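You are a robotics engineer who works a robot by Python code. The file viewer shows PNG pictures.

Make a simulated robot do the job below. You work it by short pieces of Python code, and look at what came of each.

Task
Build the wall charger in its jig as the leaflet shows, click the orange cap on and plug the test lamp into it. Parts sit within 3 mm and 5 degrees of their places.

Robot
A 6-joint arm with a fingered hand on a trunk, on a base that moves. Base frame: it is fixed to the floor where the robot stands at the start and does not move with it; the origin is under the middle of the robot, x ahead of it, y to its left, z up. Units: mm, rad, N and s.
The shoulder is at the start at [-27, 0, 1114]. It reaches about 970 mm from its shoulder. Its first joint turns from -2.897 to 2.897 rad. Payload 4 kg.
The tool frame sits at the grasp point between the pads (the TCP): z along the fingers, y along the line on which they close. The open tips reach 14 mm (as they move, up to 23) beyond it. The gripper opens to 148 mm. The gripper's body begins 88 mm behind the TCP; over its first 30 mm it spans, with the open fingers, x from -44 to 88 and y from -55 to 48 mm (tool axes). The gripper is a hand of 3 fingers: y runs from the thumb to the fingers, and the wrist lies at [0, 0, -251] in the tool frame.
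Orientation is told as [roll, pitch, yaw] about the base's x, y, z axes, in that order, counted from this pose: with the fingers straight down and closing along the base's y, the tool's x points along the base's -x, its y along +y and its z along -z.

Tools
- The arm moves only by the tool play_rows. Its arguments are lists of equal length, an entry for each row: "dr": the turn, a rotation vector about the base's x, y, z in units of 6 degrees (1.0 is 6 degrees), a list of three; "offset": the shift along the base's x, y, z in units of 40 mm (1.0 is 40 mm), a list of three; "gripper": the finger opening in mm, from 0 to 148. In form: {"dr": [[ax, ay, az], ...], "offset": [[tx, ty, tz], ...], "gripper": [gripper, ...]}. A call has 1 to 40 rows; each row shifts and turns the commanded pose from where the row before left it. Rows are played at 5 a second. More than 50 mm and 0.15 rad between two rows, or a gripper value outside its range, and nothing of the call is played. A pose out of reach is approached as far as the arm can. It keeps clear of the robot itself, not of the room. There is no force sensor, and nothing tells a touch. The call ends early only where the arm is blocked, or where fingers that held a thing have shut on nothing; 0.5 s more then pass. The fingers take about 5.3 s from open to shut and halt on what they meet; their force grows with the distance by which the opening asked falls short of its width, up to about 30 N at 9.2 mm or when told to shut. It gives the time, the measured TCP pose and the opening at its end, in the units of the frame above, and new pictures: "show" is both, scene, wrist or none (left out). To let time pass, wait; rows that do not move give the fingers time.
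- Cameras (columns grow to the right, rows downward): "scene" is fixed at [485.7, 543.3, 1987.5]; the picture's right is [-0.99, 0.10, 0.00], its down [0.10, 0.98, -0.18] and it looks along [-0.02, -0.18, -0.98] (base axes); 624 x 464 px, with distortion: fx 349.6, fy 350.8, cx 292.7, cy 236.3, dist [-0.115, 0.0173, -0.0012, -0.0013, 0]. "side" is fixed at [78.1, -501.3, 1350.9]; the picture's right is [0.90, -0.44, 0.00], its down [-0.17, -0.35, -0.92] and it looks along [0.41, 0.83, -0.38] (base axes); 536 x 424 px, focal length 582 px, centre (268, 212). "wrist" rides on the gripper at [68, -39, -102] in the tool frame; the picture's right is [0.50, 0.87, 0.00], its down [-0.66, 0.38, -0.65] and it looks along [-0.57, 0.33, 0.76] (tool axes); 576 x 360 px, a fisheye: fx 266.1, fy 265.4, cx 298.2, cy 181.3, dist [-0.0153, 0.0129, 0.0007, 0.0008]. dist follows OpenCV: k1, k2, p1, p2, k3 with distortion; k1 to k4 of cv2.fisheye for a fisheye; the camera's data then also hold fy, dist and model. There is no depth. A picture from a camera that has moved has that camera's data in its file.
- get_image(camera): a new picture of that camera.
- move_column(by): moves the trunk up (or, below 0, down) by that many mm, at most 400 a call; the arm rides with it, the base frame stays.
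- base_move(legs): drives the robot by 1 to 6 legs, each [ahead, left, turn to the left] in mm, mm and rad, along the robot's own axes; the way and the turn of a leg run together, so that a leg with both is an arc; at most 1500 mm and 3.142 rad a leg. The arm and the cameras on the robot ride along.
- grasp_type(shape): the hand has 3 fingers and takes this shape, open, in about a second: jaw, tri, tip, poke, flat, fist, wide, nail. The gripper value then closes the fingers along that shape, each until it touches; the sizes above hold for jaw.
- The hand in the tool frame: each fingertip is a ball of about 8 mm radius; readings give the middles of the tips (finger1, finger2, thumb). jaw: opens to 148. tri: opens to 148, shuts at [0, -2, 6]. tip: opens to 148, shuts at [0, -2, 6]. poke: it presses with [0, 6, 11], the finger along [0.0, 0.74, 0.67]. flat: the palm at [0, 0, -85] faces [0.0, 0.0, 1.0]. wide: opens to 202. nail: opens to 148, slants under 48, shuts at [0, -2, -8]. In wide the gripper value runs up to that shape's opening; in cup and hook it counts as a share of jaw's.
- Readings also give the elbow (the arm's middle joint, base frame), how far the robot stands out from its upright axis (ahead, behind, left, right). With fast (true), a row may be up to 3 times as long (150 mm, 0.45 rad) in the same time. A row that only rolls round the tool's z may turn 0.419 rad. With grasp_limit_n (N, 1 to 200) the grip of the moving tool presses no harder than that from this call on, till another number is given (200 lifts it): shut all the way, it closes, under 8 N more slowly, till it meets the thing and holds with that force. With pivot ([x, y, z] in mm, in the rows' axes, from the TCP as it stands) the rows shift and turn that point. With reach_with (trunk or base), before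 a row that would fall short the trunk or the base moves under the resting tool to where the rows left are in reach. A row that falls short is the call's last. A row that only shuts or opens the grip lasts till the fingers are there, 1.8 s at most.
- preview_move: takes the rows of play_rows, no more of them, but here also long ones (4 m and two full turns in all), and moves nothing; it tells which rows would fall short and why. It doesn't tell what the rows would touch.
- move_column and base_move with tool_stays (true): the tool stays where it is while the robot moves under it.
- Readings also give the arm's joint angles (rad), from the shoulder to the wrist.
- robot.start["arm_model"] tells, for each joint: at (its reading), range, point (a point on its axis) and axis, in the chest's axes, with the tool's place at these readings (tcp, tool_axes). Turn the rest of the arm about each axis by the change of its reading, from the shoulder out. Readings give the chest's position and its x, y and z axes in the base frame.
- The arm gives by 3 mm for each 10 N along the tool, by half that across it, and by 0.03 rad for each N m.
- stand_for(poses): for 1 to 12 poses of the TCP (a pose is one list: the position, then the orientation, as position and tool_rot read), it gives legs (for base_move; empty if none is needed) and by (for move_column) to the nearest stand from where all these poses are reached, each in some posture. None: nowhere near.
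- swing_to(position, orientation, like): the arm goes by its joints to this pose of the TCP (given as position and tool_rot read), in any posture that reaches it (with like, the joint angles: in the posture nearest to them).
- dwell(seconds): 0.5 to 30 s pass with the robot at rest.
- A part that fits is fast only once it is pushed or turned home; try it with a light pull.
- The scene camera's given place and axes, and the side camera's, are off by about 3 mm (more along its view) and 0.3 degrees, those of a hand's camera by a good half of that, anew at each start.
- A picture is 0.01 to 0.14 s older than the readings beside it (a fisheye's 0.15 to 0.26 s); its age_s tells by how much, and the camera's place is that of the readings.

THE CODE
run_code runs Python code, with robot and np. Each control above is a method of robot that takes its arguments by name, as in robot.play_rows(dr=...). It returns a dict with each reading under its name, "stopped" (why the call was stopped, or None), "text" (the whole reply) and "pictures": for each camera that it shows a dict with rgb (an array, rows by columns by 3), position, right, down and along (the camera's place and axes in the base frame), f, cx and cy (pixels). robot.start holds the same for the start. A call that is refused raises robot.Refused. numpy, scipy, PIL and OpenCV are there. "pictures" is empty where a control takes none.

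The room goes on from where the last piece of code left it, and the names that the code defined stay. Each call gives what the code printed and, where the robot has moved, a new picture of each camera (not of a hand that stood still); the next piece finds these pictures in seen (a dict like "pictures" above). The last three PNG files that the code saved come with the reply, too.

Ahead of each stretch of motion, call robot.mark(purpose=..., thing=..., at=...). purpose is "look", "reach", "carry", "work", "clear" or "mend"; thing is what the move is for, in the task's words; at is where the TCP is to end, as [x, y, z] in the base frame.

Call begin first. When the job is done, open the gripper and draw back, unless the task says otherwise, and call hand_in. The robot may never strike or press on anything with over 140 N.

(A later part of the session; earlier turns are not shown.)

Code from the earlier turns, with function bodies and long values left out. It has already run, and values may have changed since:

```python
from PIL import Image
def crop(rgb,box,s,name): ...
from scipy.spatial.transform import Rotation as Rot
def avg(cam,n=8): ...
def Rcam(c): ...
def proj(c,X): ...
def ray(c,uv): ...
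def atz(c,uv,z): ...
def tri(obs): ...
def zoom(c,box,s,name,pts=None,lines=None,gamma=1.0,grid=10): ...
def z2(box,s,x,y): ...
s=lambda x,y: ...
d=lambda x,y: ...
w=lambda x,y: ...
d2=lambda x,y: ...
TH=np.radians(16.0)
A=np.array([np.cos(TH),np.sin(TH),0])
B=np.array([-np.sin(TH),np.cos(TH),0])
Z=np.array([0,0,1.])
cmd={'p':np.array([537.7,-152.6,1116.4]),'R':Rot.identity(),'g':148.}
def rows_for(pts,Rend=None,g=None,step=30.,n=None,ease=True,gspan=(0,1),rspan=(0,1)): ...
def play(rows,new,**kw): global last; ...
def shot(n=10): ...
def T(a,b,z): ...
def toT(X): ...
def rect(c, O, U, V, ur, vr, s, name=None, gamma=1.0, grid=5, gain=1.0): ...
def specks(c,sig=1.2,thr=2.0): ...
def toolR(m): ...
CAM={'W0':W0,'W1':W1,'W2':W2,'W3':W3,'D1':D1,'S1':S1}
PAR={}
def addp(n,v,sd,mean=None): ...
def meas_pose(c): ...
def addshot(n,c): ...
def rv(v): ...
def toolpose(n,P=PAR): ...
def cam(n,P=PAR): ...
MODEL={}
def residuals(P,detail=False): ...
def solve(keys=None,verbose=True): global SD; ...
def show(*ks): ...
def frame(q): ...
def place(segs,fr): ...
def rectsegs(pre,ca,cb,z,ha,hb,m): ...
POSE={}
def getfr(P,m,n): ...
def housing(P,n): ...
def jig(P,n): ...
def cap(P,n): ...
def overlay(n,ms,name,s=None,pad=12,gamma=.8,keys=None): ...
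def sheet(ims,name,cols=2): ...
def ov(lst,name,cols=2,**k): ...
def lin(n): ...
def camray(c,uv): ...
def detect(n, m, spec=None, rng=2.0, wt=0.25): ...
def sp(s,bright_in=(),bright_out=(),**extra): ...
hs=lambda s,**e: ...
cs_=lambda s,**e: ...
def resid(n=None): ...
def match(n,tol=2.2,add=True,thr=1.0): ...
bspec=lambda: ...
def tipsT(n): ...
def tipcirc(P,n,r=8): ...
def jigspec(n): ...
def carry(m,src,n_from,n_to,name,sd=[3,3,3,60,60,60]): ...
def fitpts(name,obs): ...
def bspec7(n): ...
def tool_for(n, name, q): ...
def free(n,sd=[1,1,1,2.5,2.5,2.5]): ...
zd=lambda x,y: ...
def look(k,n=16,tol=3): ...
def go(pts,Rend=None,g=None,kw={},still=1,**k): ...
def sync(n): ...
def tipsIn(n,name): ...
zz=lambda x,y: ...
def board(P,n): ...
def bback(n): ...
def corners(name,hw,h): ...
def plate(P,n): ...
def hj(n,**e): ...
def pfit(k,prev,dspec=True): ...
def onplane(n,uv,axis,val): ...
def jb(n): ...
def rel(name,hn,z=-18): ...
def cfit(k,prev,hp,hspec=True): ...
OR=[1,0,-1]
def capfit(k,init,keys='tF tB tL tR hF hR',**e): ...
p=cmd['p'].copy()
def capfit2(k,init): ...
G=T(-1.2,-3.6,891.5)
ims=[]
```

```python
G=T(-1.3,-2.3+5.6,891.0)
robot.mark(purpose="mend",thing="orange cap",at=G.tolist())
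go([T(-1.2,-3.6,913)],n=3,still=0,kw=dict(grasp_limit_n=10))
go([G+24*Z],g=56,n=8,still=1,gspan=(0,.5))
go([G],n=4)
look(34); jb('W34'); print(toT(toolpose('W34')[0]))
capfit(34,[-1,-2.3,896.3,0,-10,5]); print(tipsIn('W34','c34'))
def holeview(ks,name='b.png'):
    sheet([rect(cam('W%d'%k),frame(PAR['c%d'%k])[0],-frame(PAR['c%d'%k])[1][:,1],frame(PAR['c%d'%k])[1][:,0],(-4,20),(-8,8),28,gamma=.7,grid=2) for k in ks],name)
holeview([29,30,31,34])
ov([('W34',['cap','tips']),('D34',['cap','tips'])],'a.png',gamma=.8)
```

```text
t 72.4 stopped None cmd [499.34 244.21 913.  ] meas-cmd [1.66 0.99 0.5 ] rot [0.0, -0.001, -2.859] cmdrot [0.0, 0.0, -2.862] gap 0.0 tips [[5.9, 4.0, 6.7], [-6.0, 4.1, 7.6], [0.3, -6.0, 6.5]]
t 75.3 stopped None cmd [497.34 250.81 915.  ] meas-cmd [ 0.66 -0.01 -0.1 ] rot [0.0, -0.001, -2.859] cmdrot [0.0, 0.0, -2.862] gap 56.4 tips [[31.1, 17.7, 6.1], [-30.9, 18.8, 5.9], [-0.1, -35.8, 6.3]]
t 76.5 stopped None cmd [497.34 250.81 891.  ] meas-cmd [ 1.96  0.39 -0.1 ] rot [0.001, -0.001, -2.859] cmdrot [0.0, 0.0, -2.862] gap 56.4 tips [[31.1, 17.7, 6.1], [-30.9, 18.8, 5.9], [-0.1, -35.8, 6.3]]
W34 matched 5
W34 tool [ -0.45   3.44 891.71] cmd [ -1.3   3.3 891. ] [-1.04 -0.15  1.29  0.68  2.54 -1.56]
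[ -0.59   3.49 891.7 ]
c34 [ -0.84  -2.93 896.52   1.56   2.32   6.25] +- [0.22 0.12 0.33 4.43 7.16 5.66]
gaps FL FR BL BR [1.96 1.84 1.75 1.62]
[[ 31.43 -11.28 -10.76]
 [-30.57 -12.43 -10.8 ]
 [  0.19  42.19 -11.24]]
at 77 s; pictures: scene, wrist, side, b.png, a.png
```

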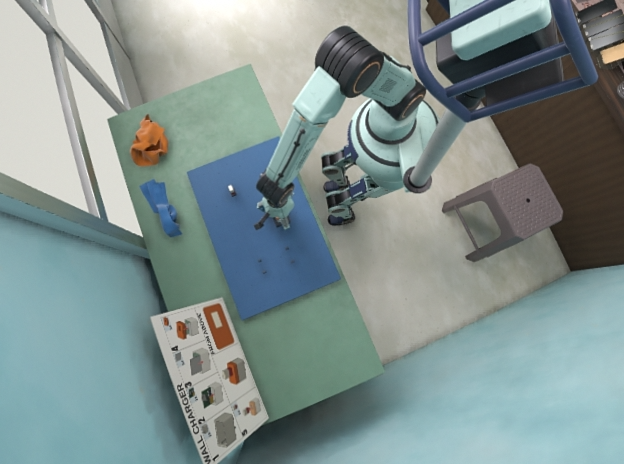

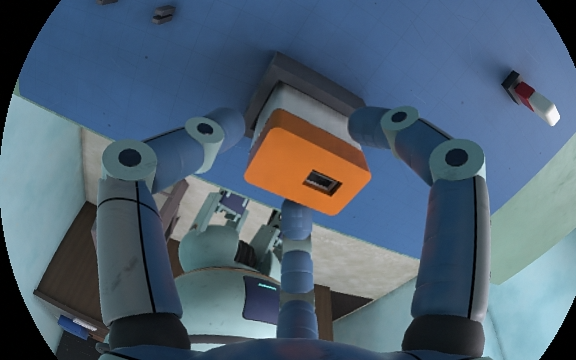

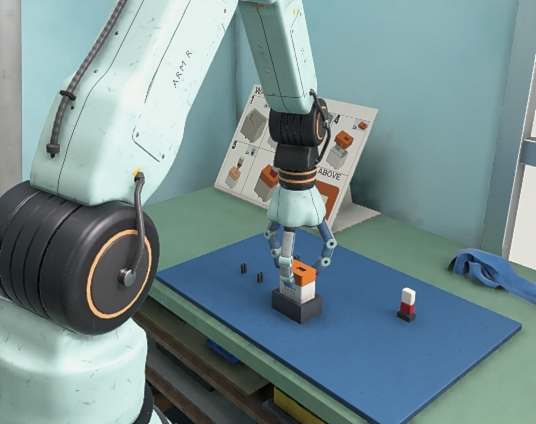

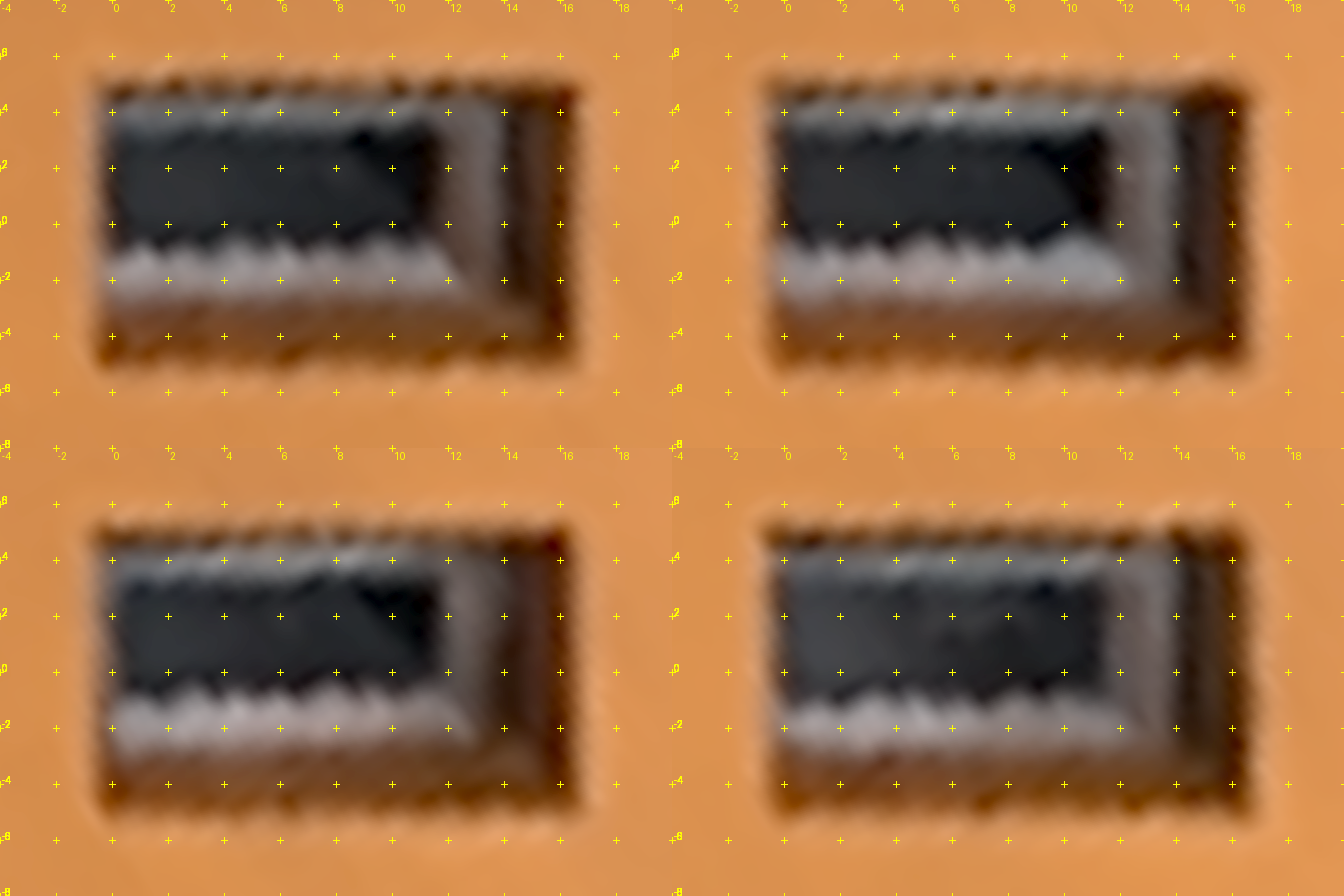

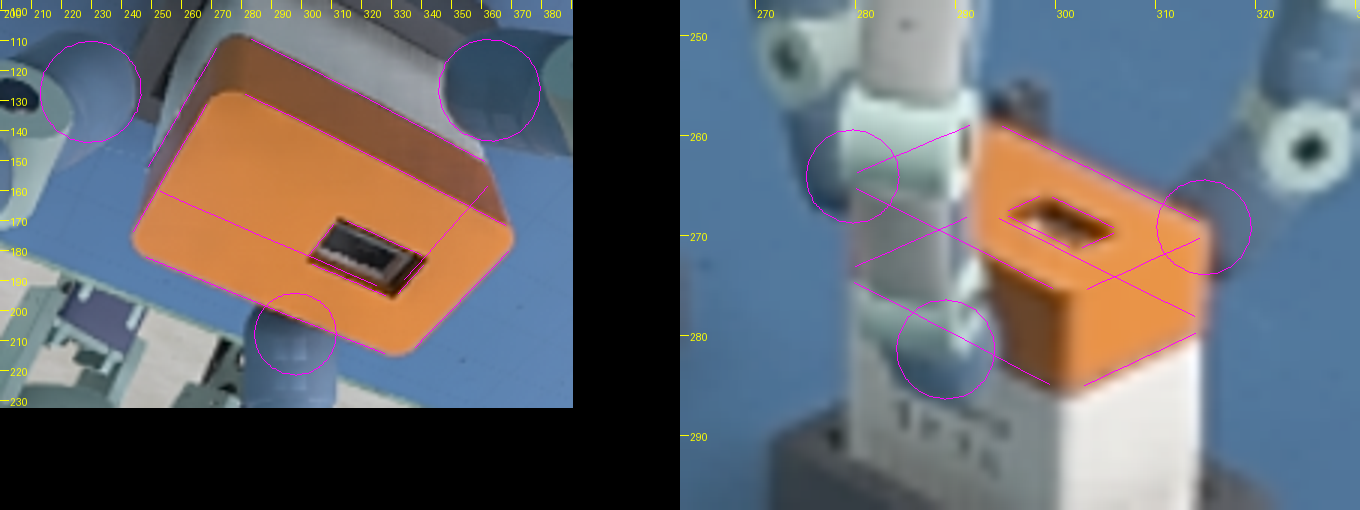

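```python
sync('W34')
go([cmd['p']-.4*A-.7*B-.5*Z],g=30,n=4,still=2,kw=dict(grasp_limit_n=10))
piv=T(-1,-2.9,876.8); dR=Rot.from_rotvec(-.06*B)
G=piv+dR.apply(cmd['p']-piv)-.7*A+2.0*Z
robot.mark(purpose="mend",thing="orange cap",at=G.tolist())
go([G],dR*cmd['R'],n=3)
look(35); jb('W35'); print(toT(toolpose('W35')[0]))
capfit(35,[-2.7,-2.9,897.5,0,-5,-54]); print(tipsIn('W35','c35'))
holeview([34,35]); POSE['hous','W35']='h28'; POSE['hous','D35']='h28'
ov([('W35',['cap','hous']),('D35',['cap','hous'])],'a.png',gamma=.8)
def dview(ks,name='c.png',box=(268,250,326,310),s=11):
    ims=[]
    for k in ks: zoom(CAM['D%d'%k],box,s,'/tmp/2.bmp',gamma=.9); ims.append(Image.open('/tmp/2.bmp').copy())
    sheet(ims,name,len(ks))
dview([34,35])
```

```text
t 78.5 stopped None cmd [497.78 250.41 891.2 ] meas-cmd [ 1.32 -0.11 -0.9 ] rot [0.0, 0.001, -2.859] cmdrot [0.0, -0.002, -2.86] gap 44.3 tips [[22.4, 11.3, 3.8], [-22.3, 12.0, 4.3], [-0.5, -26.4, 3.9]]
t 79.6 stopped None cmd [496.28 249.98 893.17] meas-cmd [ 1.22  0.22 -0.37] rot [-0.001, 0.06, -2.857] cmdrot [0.001, 0.058, -2.86] gap 44.3 tips [[22.4, 11.3, 3.8], [-22.3, 12.0, 4.3], [-0.5, -26.4, 3.9]]
W35 matched 6
W35 tool [ -2.58   2.42 892.07] cmd [ -2.55   2.79 893.17] [-0.76 -0.73 -0.12  0.39  0.98 -2.38]
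[ -2.77   2.41 892.03]
c35 [ -2.48  -2.7  898.03  13.89  -6.87 -50.34] +- [0.19 0.11 0.32 4.26 7.37 5.55]
gaps FL FR BL BR [2.27 2.66 3.98 4.37]
[[ 21.8   -6.35  -9.59]
 [-22.89  -6.57 -10.56]
 [ -0.69  31.59  -9.67]]
at 80 s; pictures: scene, wrist, side, b.png, a.png, c.png
```

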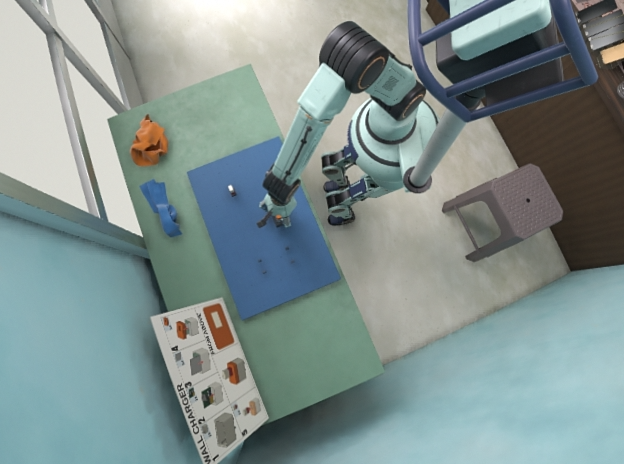

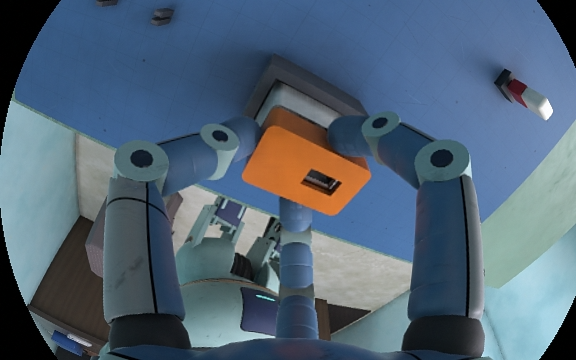

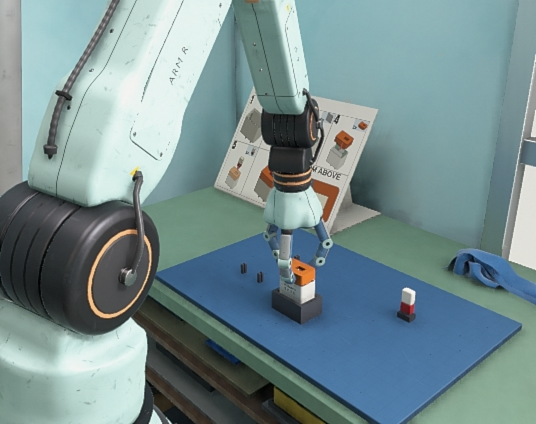

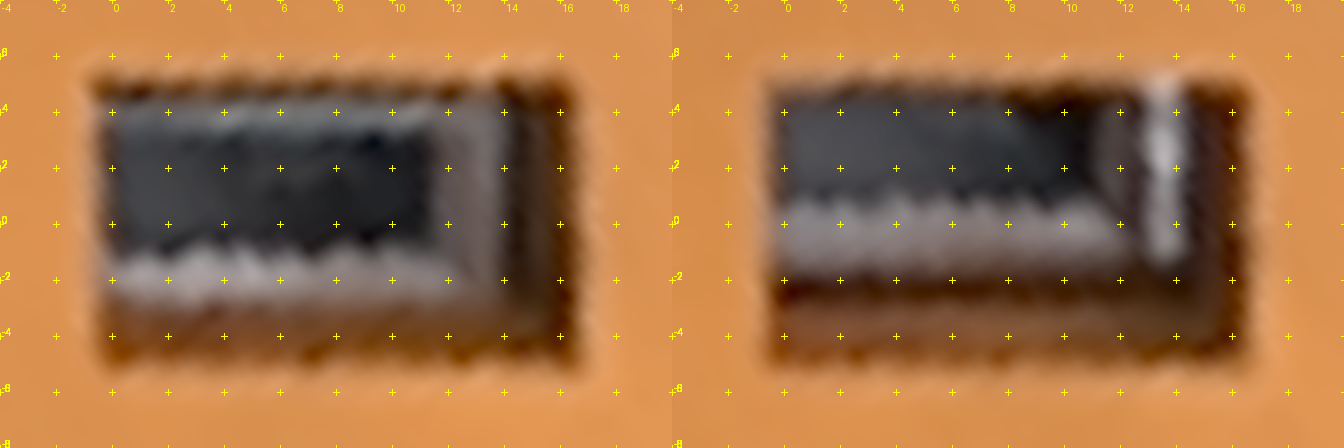

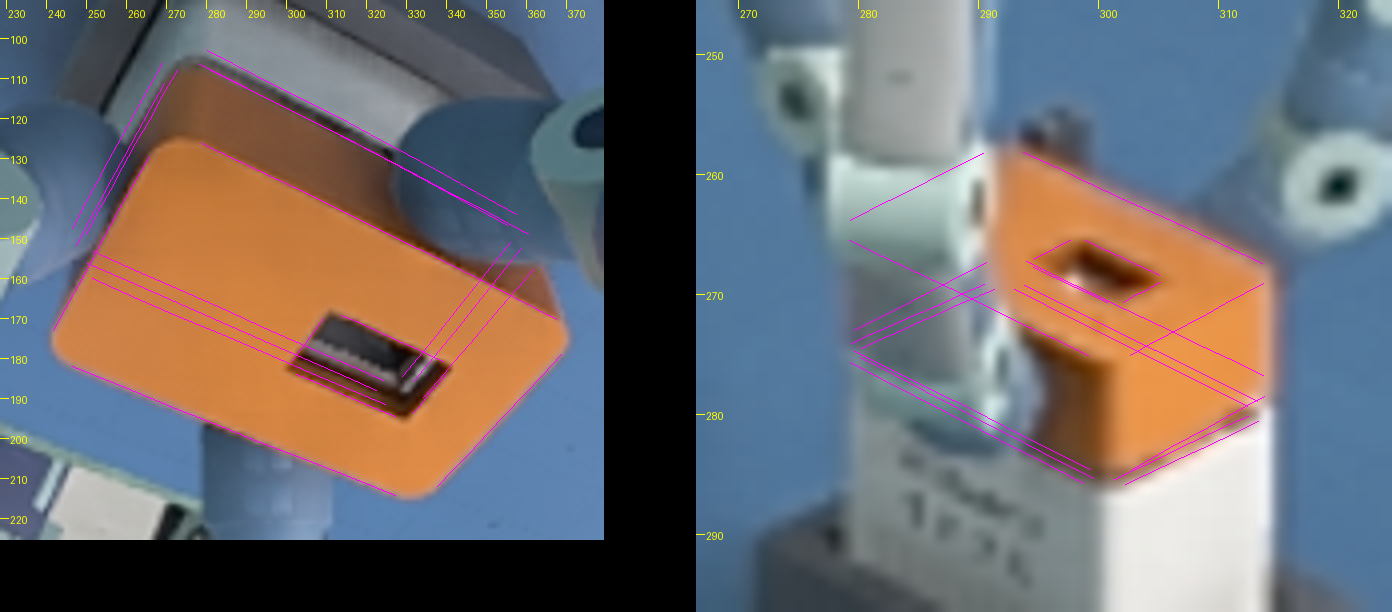

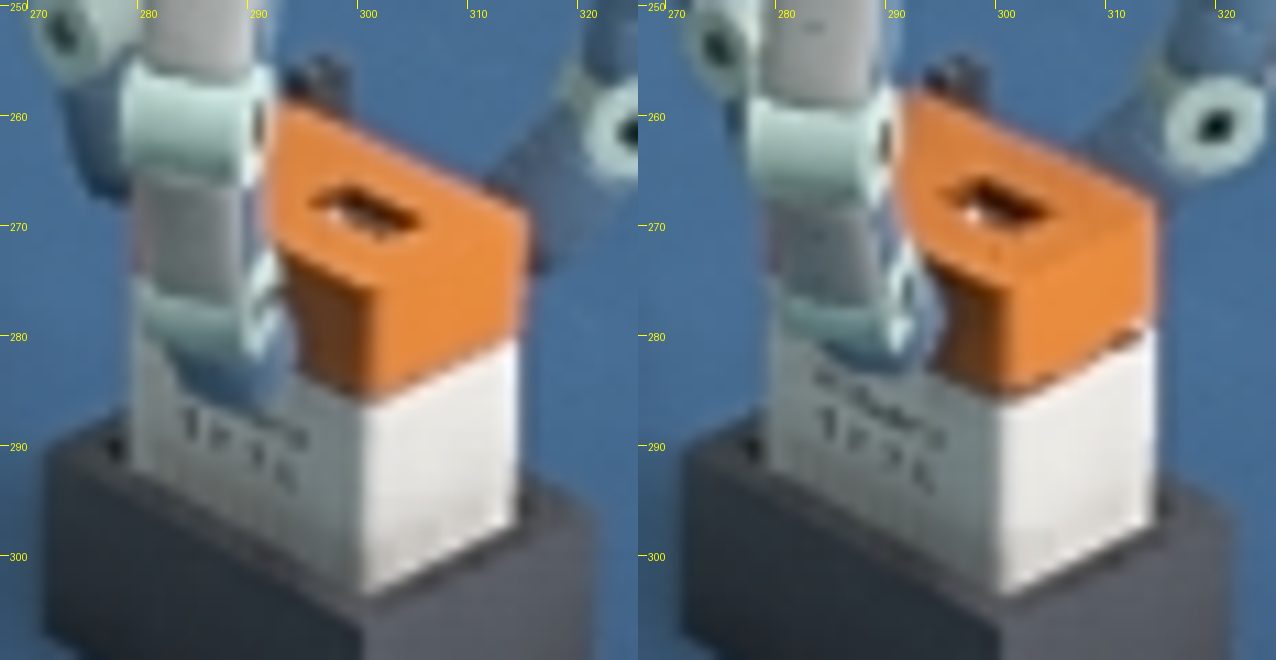

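```python
sync('W35'); piv=T(-1,-2.9,876.8); dR=Rot.from_rotvec(-.015*B-.008*Z)
G=piv+dR.apply(cmd['p']-piv)-.4*A-3.9*Z
go([G],dR*cmd['R'],n=4,rspan=(0,.3))
look(36); jb('W36'); print(toT(toolpose('W36')[0]))
carry('cap','c35','W35','W36','c36'); capfit(36,PAR['c36']); print(tipsIn('W36','c36'))
holeview([35,36]); dview([35,36])
```

```text
t 80.8 stopped None cmd [495.61 249.41 888.1 ] meas-cmd [ 1.39 -0.81  1.9 ] rot [0.003, 0.068, -2.868] cmdrot [-0.0, 0.076, -2.867] gap 44.3 tips [[22.4, 11.3, 3.8], [-22.3, 12.8, 3.4], [-0.5, -26.4, 3.9]]
W36 matched 6
W36 tool [ -3.05   2.63 889.81] cmd [ -3.35   2.43 888.1 ] [-0.79  0.71  0.03 -0.08  0.96 -0.46]
[ -3.23   2.72 889.75]
c36 [ -2.56  -2.63 896.37   8.95  -3.85 -27.22] +- [0.19 0.11 0.33 4.16 7.4  5.84]
gaps FL FR BL BR [1.07 1.29 2.   2.21]
[[ 21.57  -6.25  -9.47]
 [-23.13  -7.09 -10.87]
 [ -0.75  31.79 -10.48]]
at 81 s; pictures: scene, wrist, side, b.png, c.png
```

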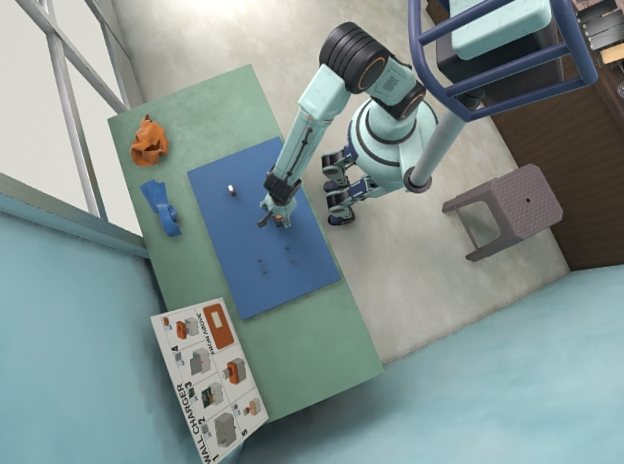

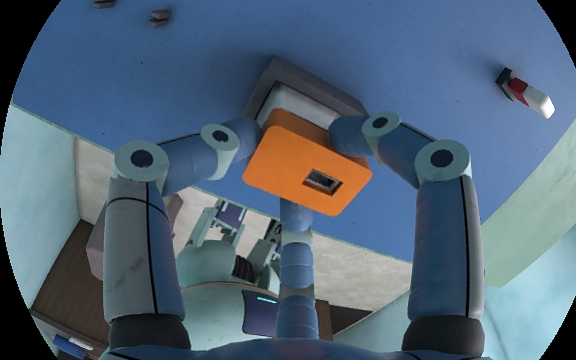

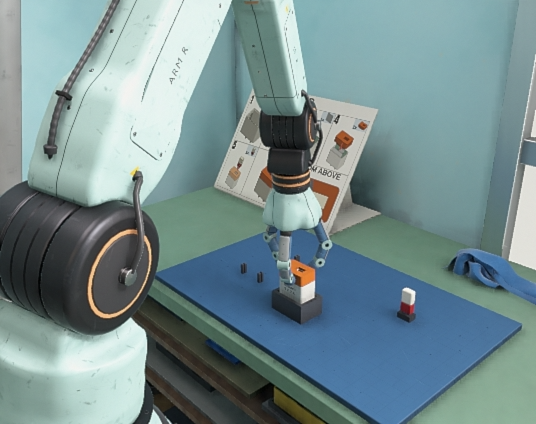

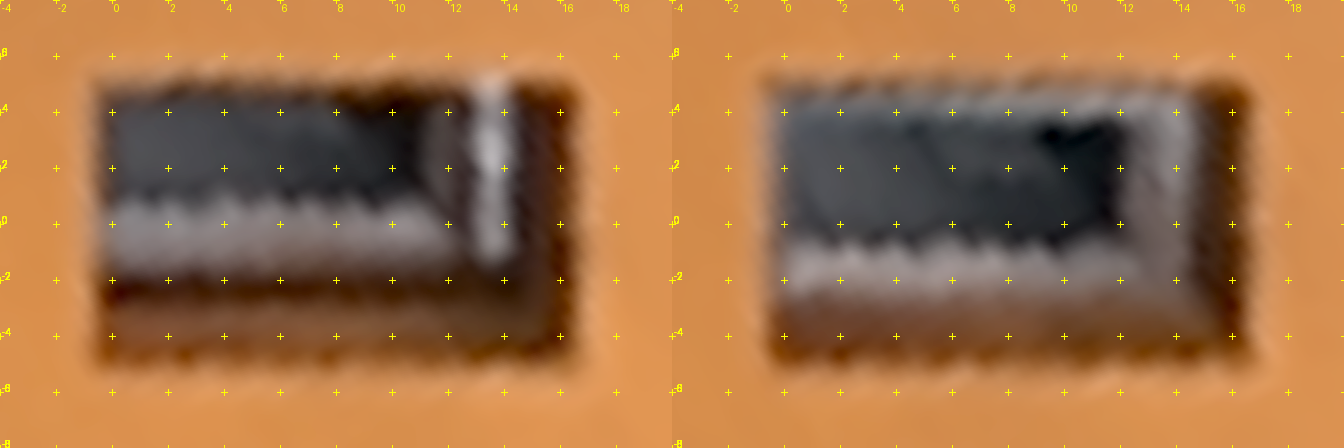

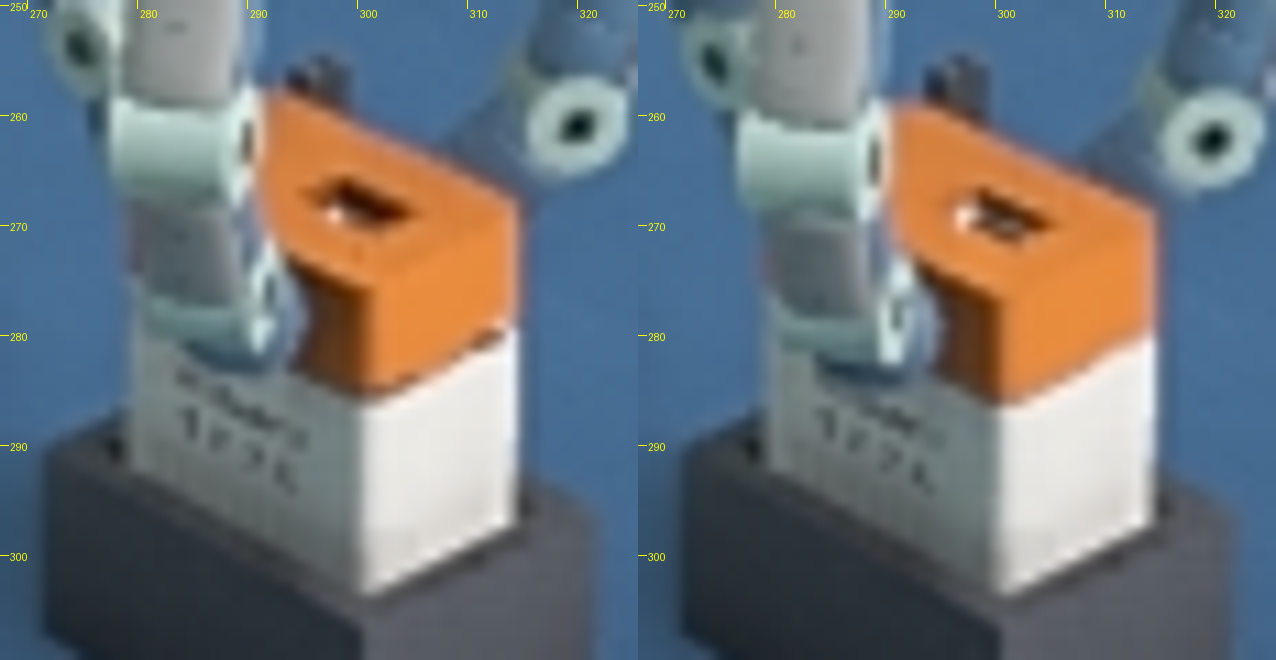

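```python
robot.mark(purpose="work",thing="orange cap",at=(cmd['p']-3.5*Z).tolist())
go([cmd['p']-3.5*Z],n=3)
look(37); jb('W37'); print(toT(toolpose('W37')[0]))
capfit(37,PAR['c36']-[0,0,.6,0,0,0]); print(tipsIn('W37','c37'))
holeview([36,37]); dview([36,37])
```

```text
t 81.7 stopped None cmd [495.61 249.41 884.6 ] meas-cmd [ 1.59 -0.61  4.2 ] rot [0.003, 0.072, -2.868] cmdrot [-0.0, 0.076, -2.867] gap 44.5 tips [[22.4, 11.3, 3.8], [-22.3, 12.8, 3.4], [-0.5, -26.4, 3.9]]
W37 matched 6
W37 tool [ -2.75   2.92 888.65] cmd [ -3.35   2.43 884.6 ] [-0.71  0.46 -0.23 -0.6   3.62 -1.02]
[ -2.95   3.01 888.59]
c37 [ -1.77  -2.61 896.05   9.51  -4.97 -13.67] +- [0.19 0.11 0.32 4.1  7.42 6.  ]
gaps FL FR BL BR [0.96 1.23 1.42 1.69]
[[ 21.16  -5.98 -10.  ]
 [-23.51  -6.77 -12.09]
 [ -1.1   32.08 -11.27]]
at 82 s; pictures: scene, wrist, side, b.png, c.png
```

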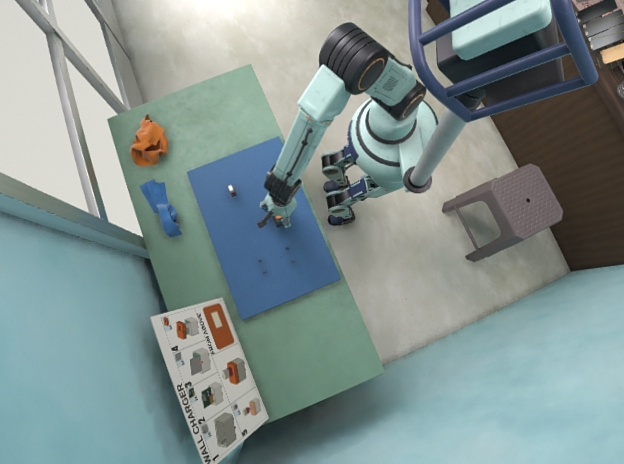

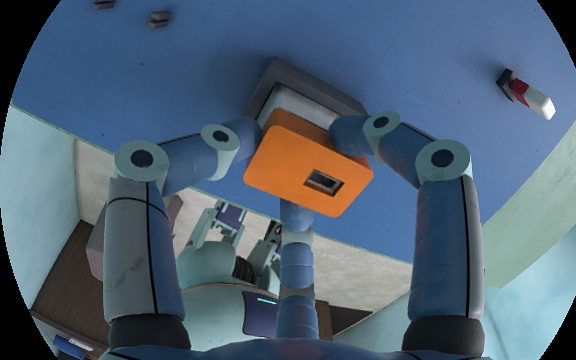

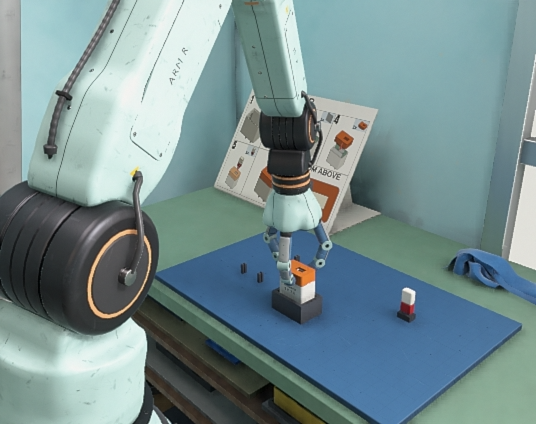

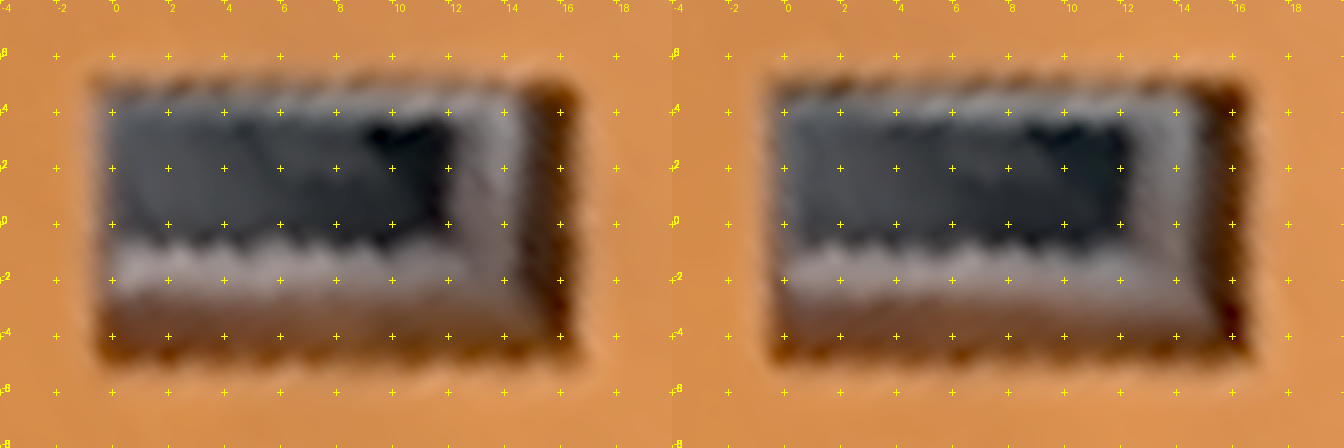

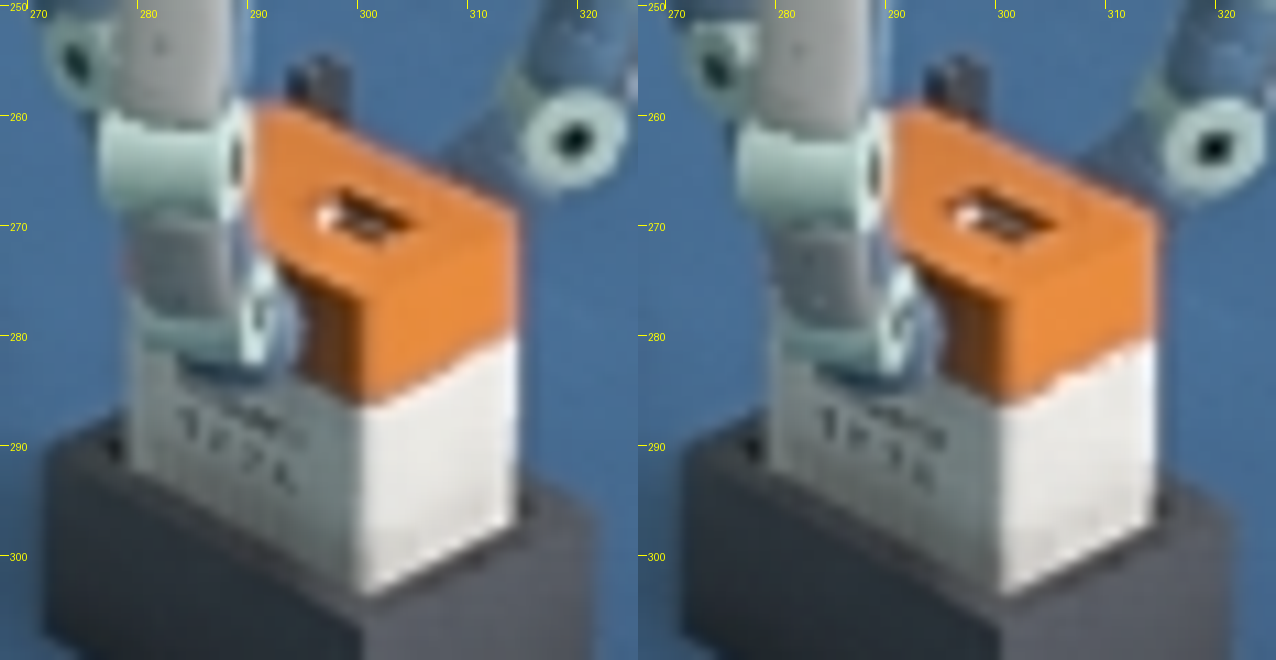

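```python
piv=T(-1.5,-2.7,885); dR=Rot.from_rotvec(.068*B); p_act=toolpose('W37')[0]
G=cmd['p']+(piv+dR.apply(p_act-piv)-p_act)+.4*A-5*Z
go([G],dR*cmd['R'],n=5,kw=dict(grasp_limit_n=18))
look(38); jb('W38'); print(toT(toolpose('W38')[0]))
capfit(38,[-1.2,-2.6,895.3,5,-3,0]); print(tipsIn('W38','c38')); resid('W38')
holeview([37,38]); dview([37,38])
```

```text
t 83.0 stopped None cmd [496.23 249.59 879.69] meas-cmd [1.27 1.61 7.31] rot [-0.001, 0.013, -2.862] cmdrot [0.0, 0.008, -2.867] gap 44.1 tips [[21.7, 11.9, 3.2], [-22.3, 12.8, 3.4], [0.4, -25.9, 4.5]]
W38 matched 5
W38 tool [ -1.55   3.29 886.32] cmd [ -2.71   2.43 879.69] [-0.48 -0.76 -0.17  0.45 -1.17 -3.58]
[ -1.87   3.32 886.28]
c38 [ -1.22  -2.83 895.     5.29  -1.48  -0.96] +- [0.21 0.11 0.31 4.3  6.99 5.48]
gaps FL FR BL BR [0.22 0.3  0.25 0.33]
[[ 21.03  -5.9  -11.62]
 [-22.97  -6.46 -12.45]
 [  0.04  32.07 -13.16]]
('sp', 'W38') [ 0.12 -0.06  0.13 -0.09  0.06 -0.18 -0.13  0.04  0.06 -0.2 ]
('W38', 'jig', 'tL') [-0.06  0.03]
('W38', 'jig', 'tB') [ 0.33  0.21  0.08 -0.04 -0.05]
('W38', 'jig', 'bB') [ 0.07  0.06 -0.05 -0.07 -0.08]
('W38', 'cap', 'tF') [ 0.02  0.01  0.01  0.1  -0.  ]
('W38', 'cap', 'tB') [ 0.   -0.    0.09 -0.01 -0.02]
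('W38', 'cap', 'tL') [-0.01 -0.01  0.1  -0.1 ]
('W38', 'cap', 'tR') [-0.   -0.1   0.01 -0.08]
('W38', 'cap', 'hF') [-0.09 -0.1 ]
('W38', 'cap', 'hR') [0.21]
at 83 s; pictures: scene, wrist, side, b.png, c.png
```

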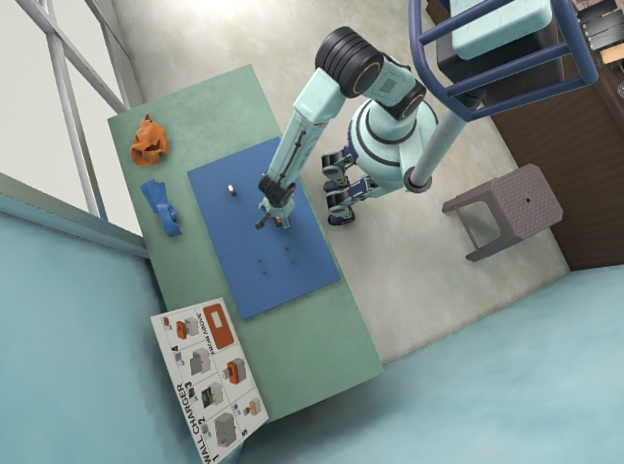

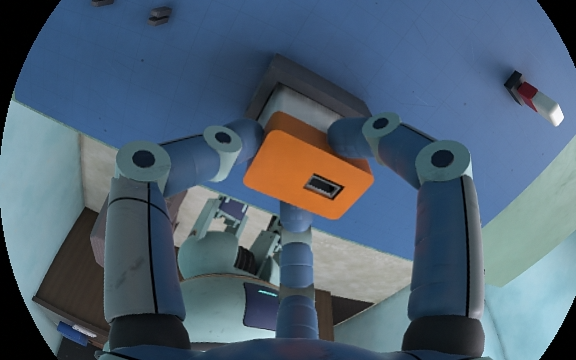

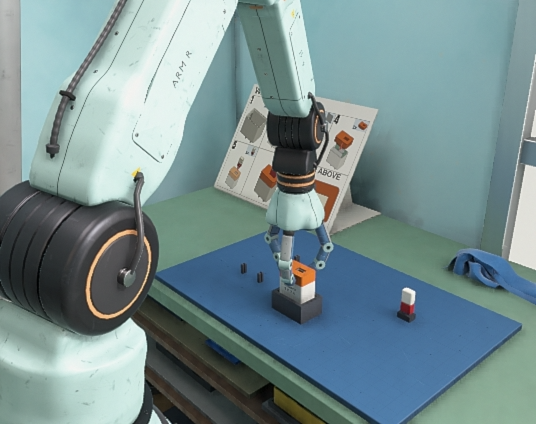

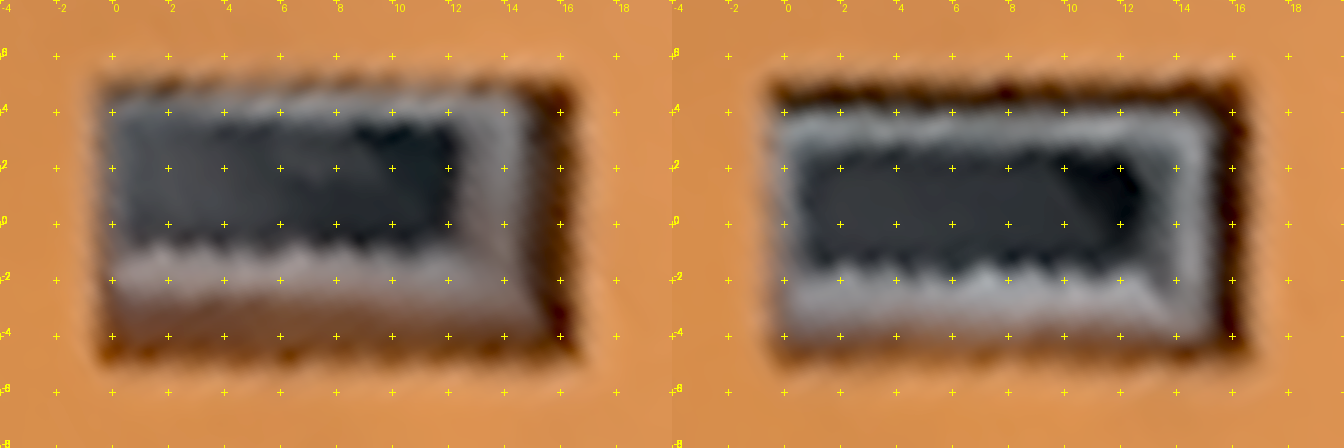

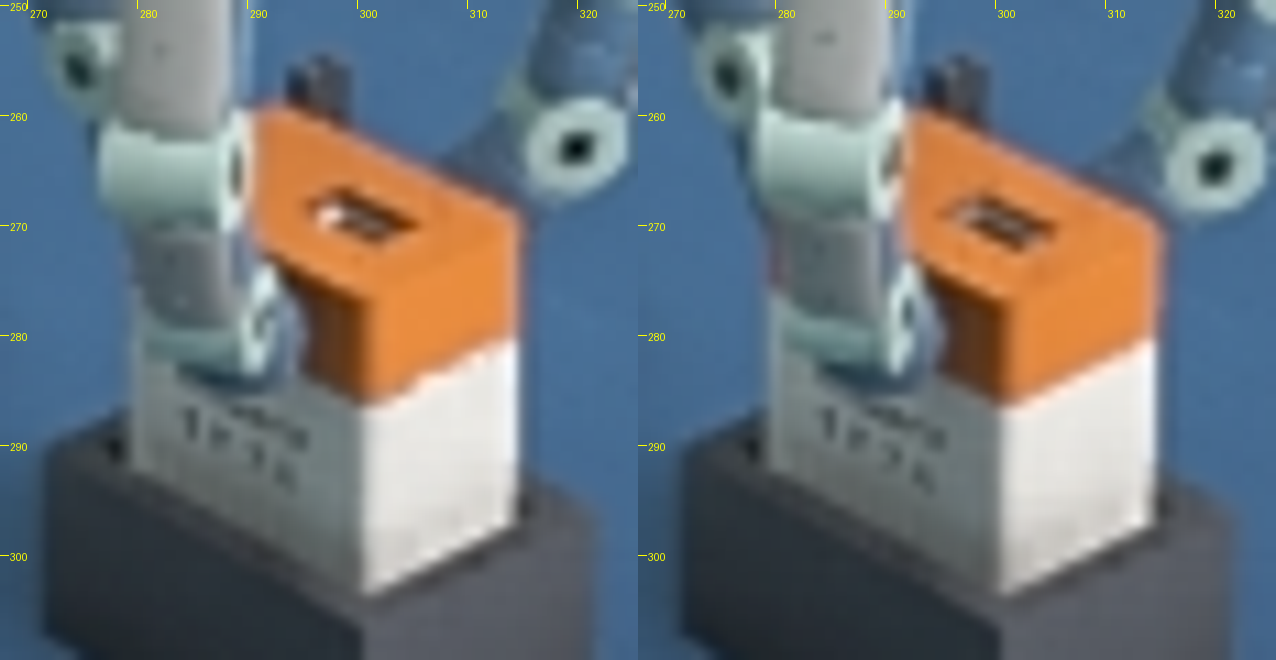

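```python
G=cmd['p']+13.5*Z+.5*A
robot.mark(purpose="work",thing="orange cap",at=G.tolist())
go([G],n=4,kw=dict(grasp_limit_n=7))
look(39); jb('W39'); print(toT(toolpose('W39')[0]))
carry('cap','c38','W38','W39','c39'); capfit(39,PAR['c39']-[0,0,1.2,0,0,0]); print(tipsIn('W39','c39'))
holeview([38,39]); dview([38,39])
ims=[]
for k in (38,39): zoom(CAM['W%d'%k],(235,60,385,225),5,'/tmp/2.bmp',gamma=.7); ims.append(Image.open('/tmp/2.bmp').copy())
sheet(ims,'a.png')
```

```text
t 84.3 stopped None cmd [496.71 249.73 893.19] meas-cmd [-0.51 -0.53 -1.29] rot [0.002, 0.008, -2.864] cmdrot [0.0, 0.008, -2.867] gap 42.6 tips [[22.7, 12.3, 5.8], [-23.4, 12.1, 5.5], [0.2, -27.1, 3.9]]
W39 matched 5
W39 tool [ -2.48   2.65 892.44] cmd [ -2.21   2.43 893.19] [-0.07  0.02  0.34  1.01  1.66 -1.14]
[ -2.59   2.65 892.43]
c39 [ -2.17  -4.09 898.98   1.48  25.24 -17.59] +- [0.22 0.12 0.33 4.35 6.79 5.44]
gaps FL FR BL BR [4.64 3.27 5.24 3.87]
[[ 22.06  -5.97 -12.44]
 [-24.04  -5.56 -11.63]
 [ -0.26  33.56 -11.3 ]]
at 84 s; pictures: scene, wrist, side, b.png, c.png, a.png
```

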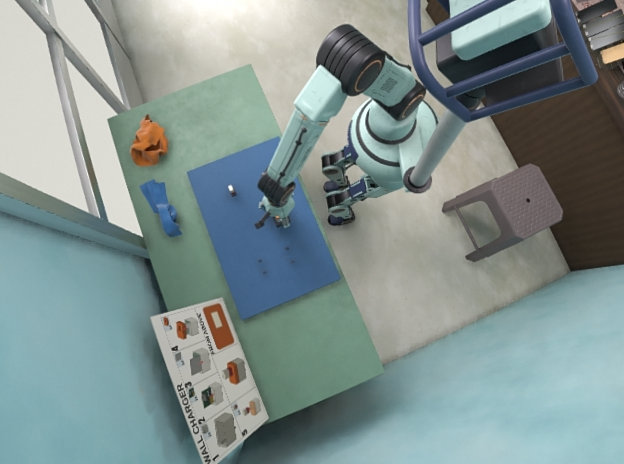

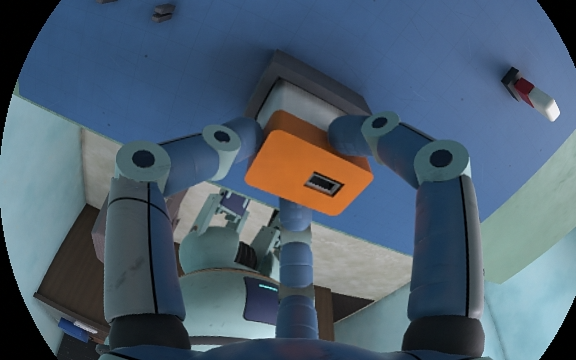

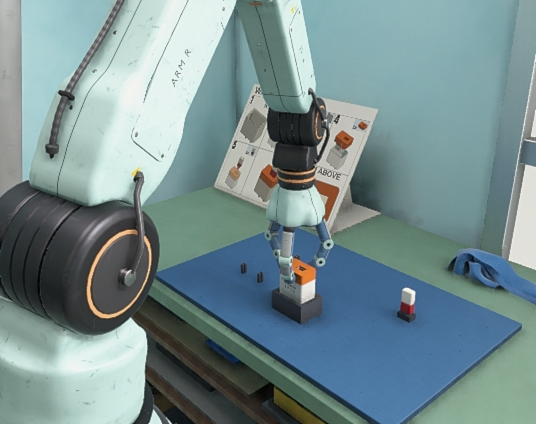

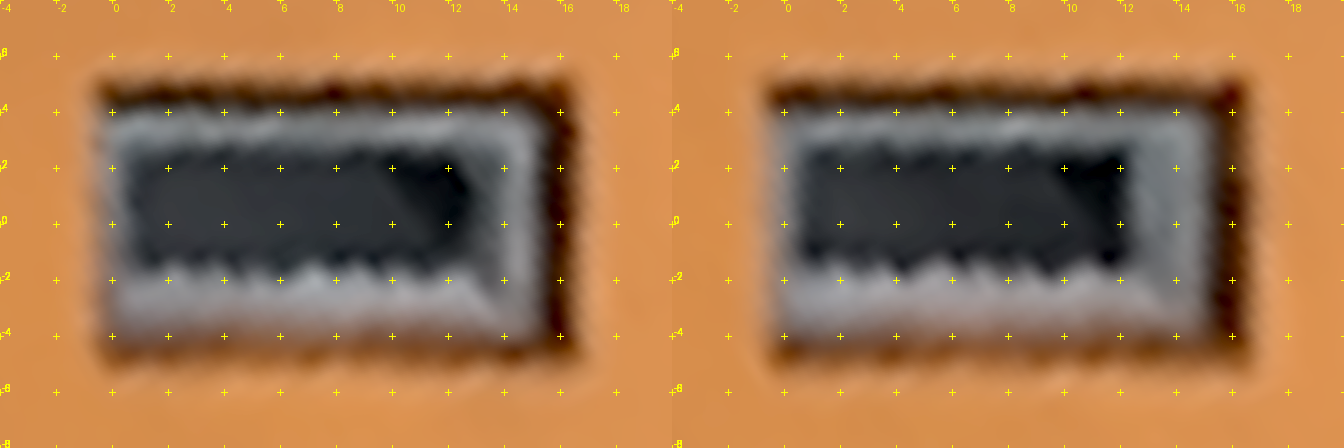

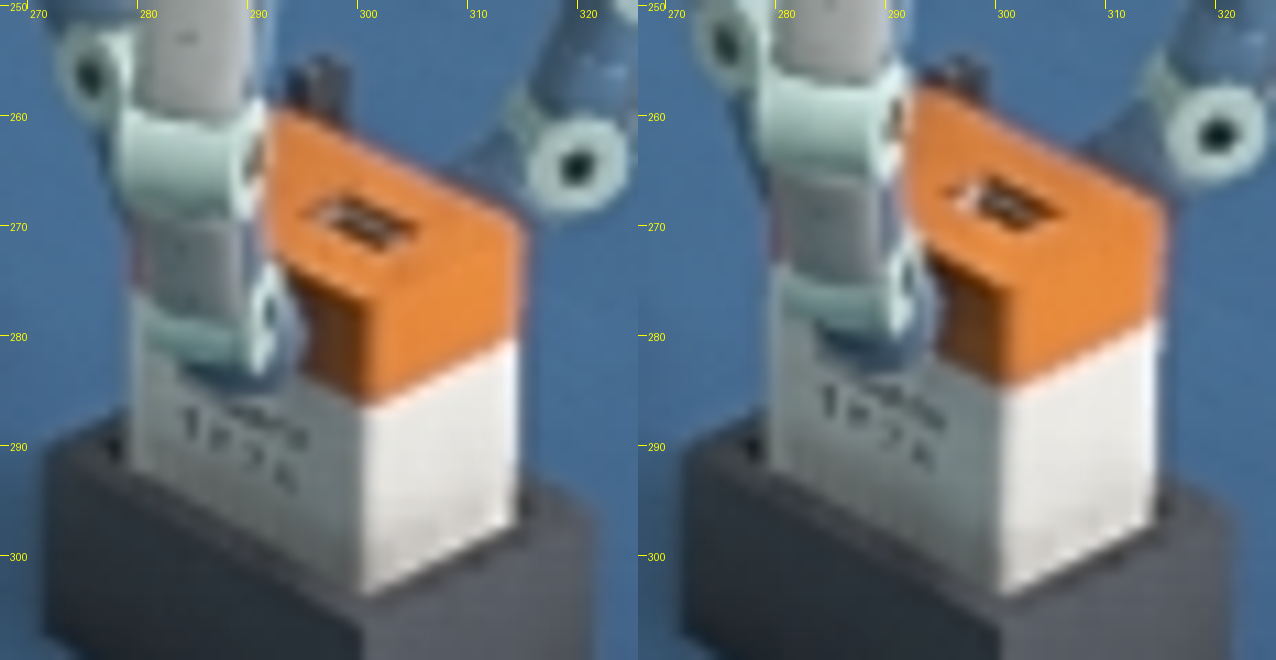

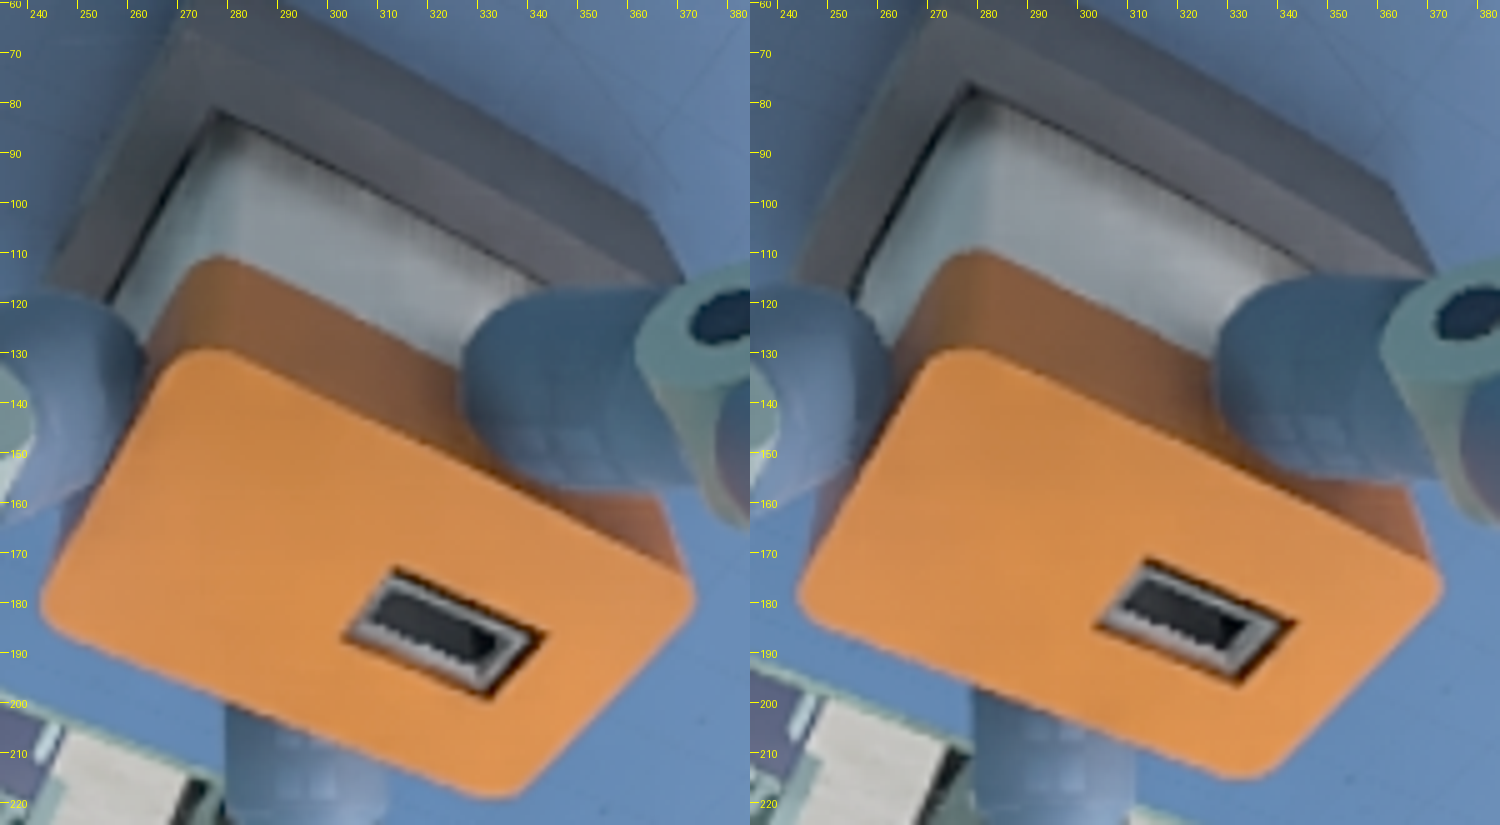

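```python
G=cmd['p']-8*Z+1.0*A+.7*B
robot.mark(purpose="work",thing="orange cap",at=G.tolist())
go([G],n=3,still=0)
def lamp(P,n):
    ha,hb,hwh,ra,rb,hr,pa,pb,hp=P['ld']; s=rectsegs('t',0,0,0,ha,hb,1.5); s.update(rectsegs('w',0,0,-hwh,ha,hb,1.5)); s.update(rectsegs('r',0,0,-hr,ra,rb,1.)); s.update(rectsegs('p',0,0,-hp,pa,pb,.7))
    for k,sa,sb in [('FL',-1,1),('FR',-1,-1),('BL',1,1),('BR',1,-1)]:
        s['v'+k]=((sa*ha,sb*hb,-2),(sa*ha,sb*hb,-hwh+2)); s['u'+k]=((sa*ra,sb*rb,-hwh-2),(sa*ra,sb*rb,-hr+2)); s['q'+k]=((sa*pa,sb*pb,-hr-4),(sa*pa,sb*pb,-hp+1))
    return place(s,getfr(P,'lamp',n))
MODEL['lamp']=lamp
X,r_=tri([(cam('W2'),z2((190,135),7,955,768)),(cam('D1'),z2((335,278),12,888,152)),(cam('W3'),z2((170,135),6,616,1034))]); print(toT(X),r_)
addp('lamp',np.r_[toT(X),0,0,0],[5,5,5,60,30,30]); addp('ld',[6,10,22,5.5,9,38,2.25,6,51],[2,2,4,2,2,4,.3,.3,2])
ov([('W2',['lamp']),('W15',['lamp']),('W29',['lamp']),('D1',['lamp'])],'a.png',pad=8)
```

```text
t 85.2 stopped None cmd [497.48 250.68 885.19] meas-cmd [ 0.82 -0.38  3.61] rot [0.002, 0.008, -2.864] cmdrot [0.0, 0.008, -2.867] gap 44.0 tips [[21.2, 12.0, 3.4], [-22.4, 11.9, 3.6], [0.2, -27.1, 3.9]]
[ 120.13 -142.48  865.33] [array([ 0.5, -0.4]), array([0.1, 0.1]), array([-0.3,  0.3])]
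at 85 s; pictures: scene, wrist, side, a.png
```

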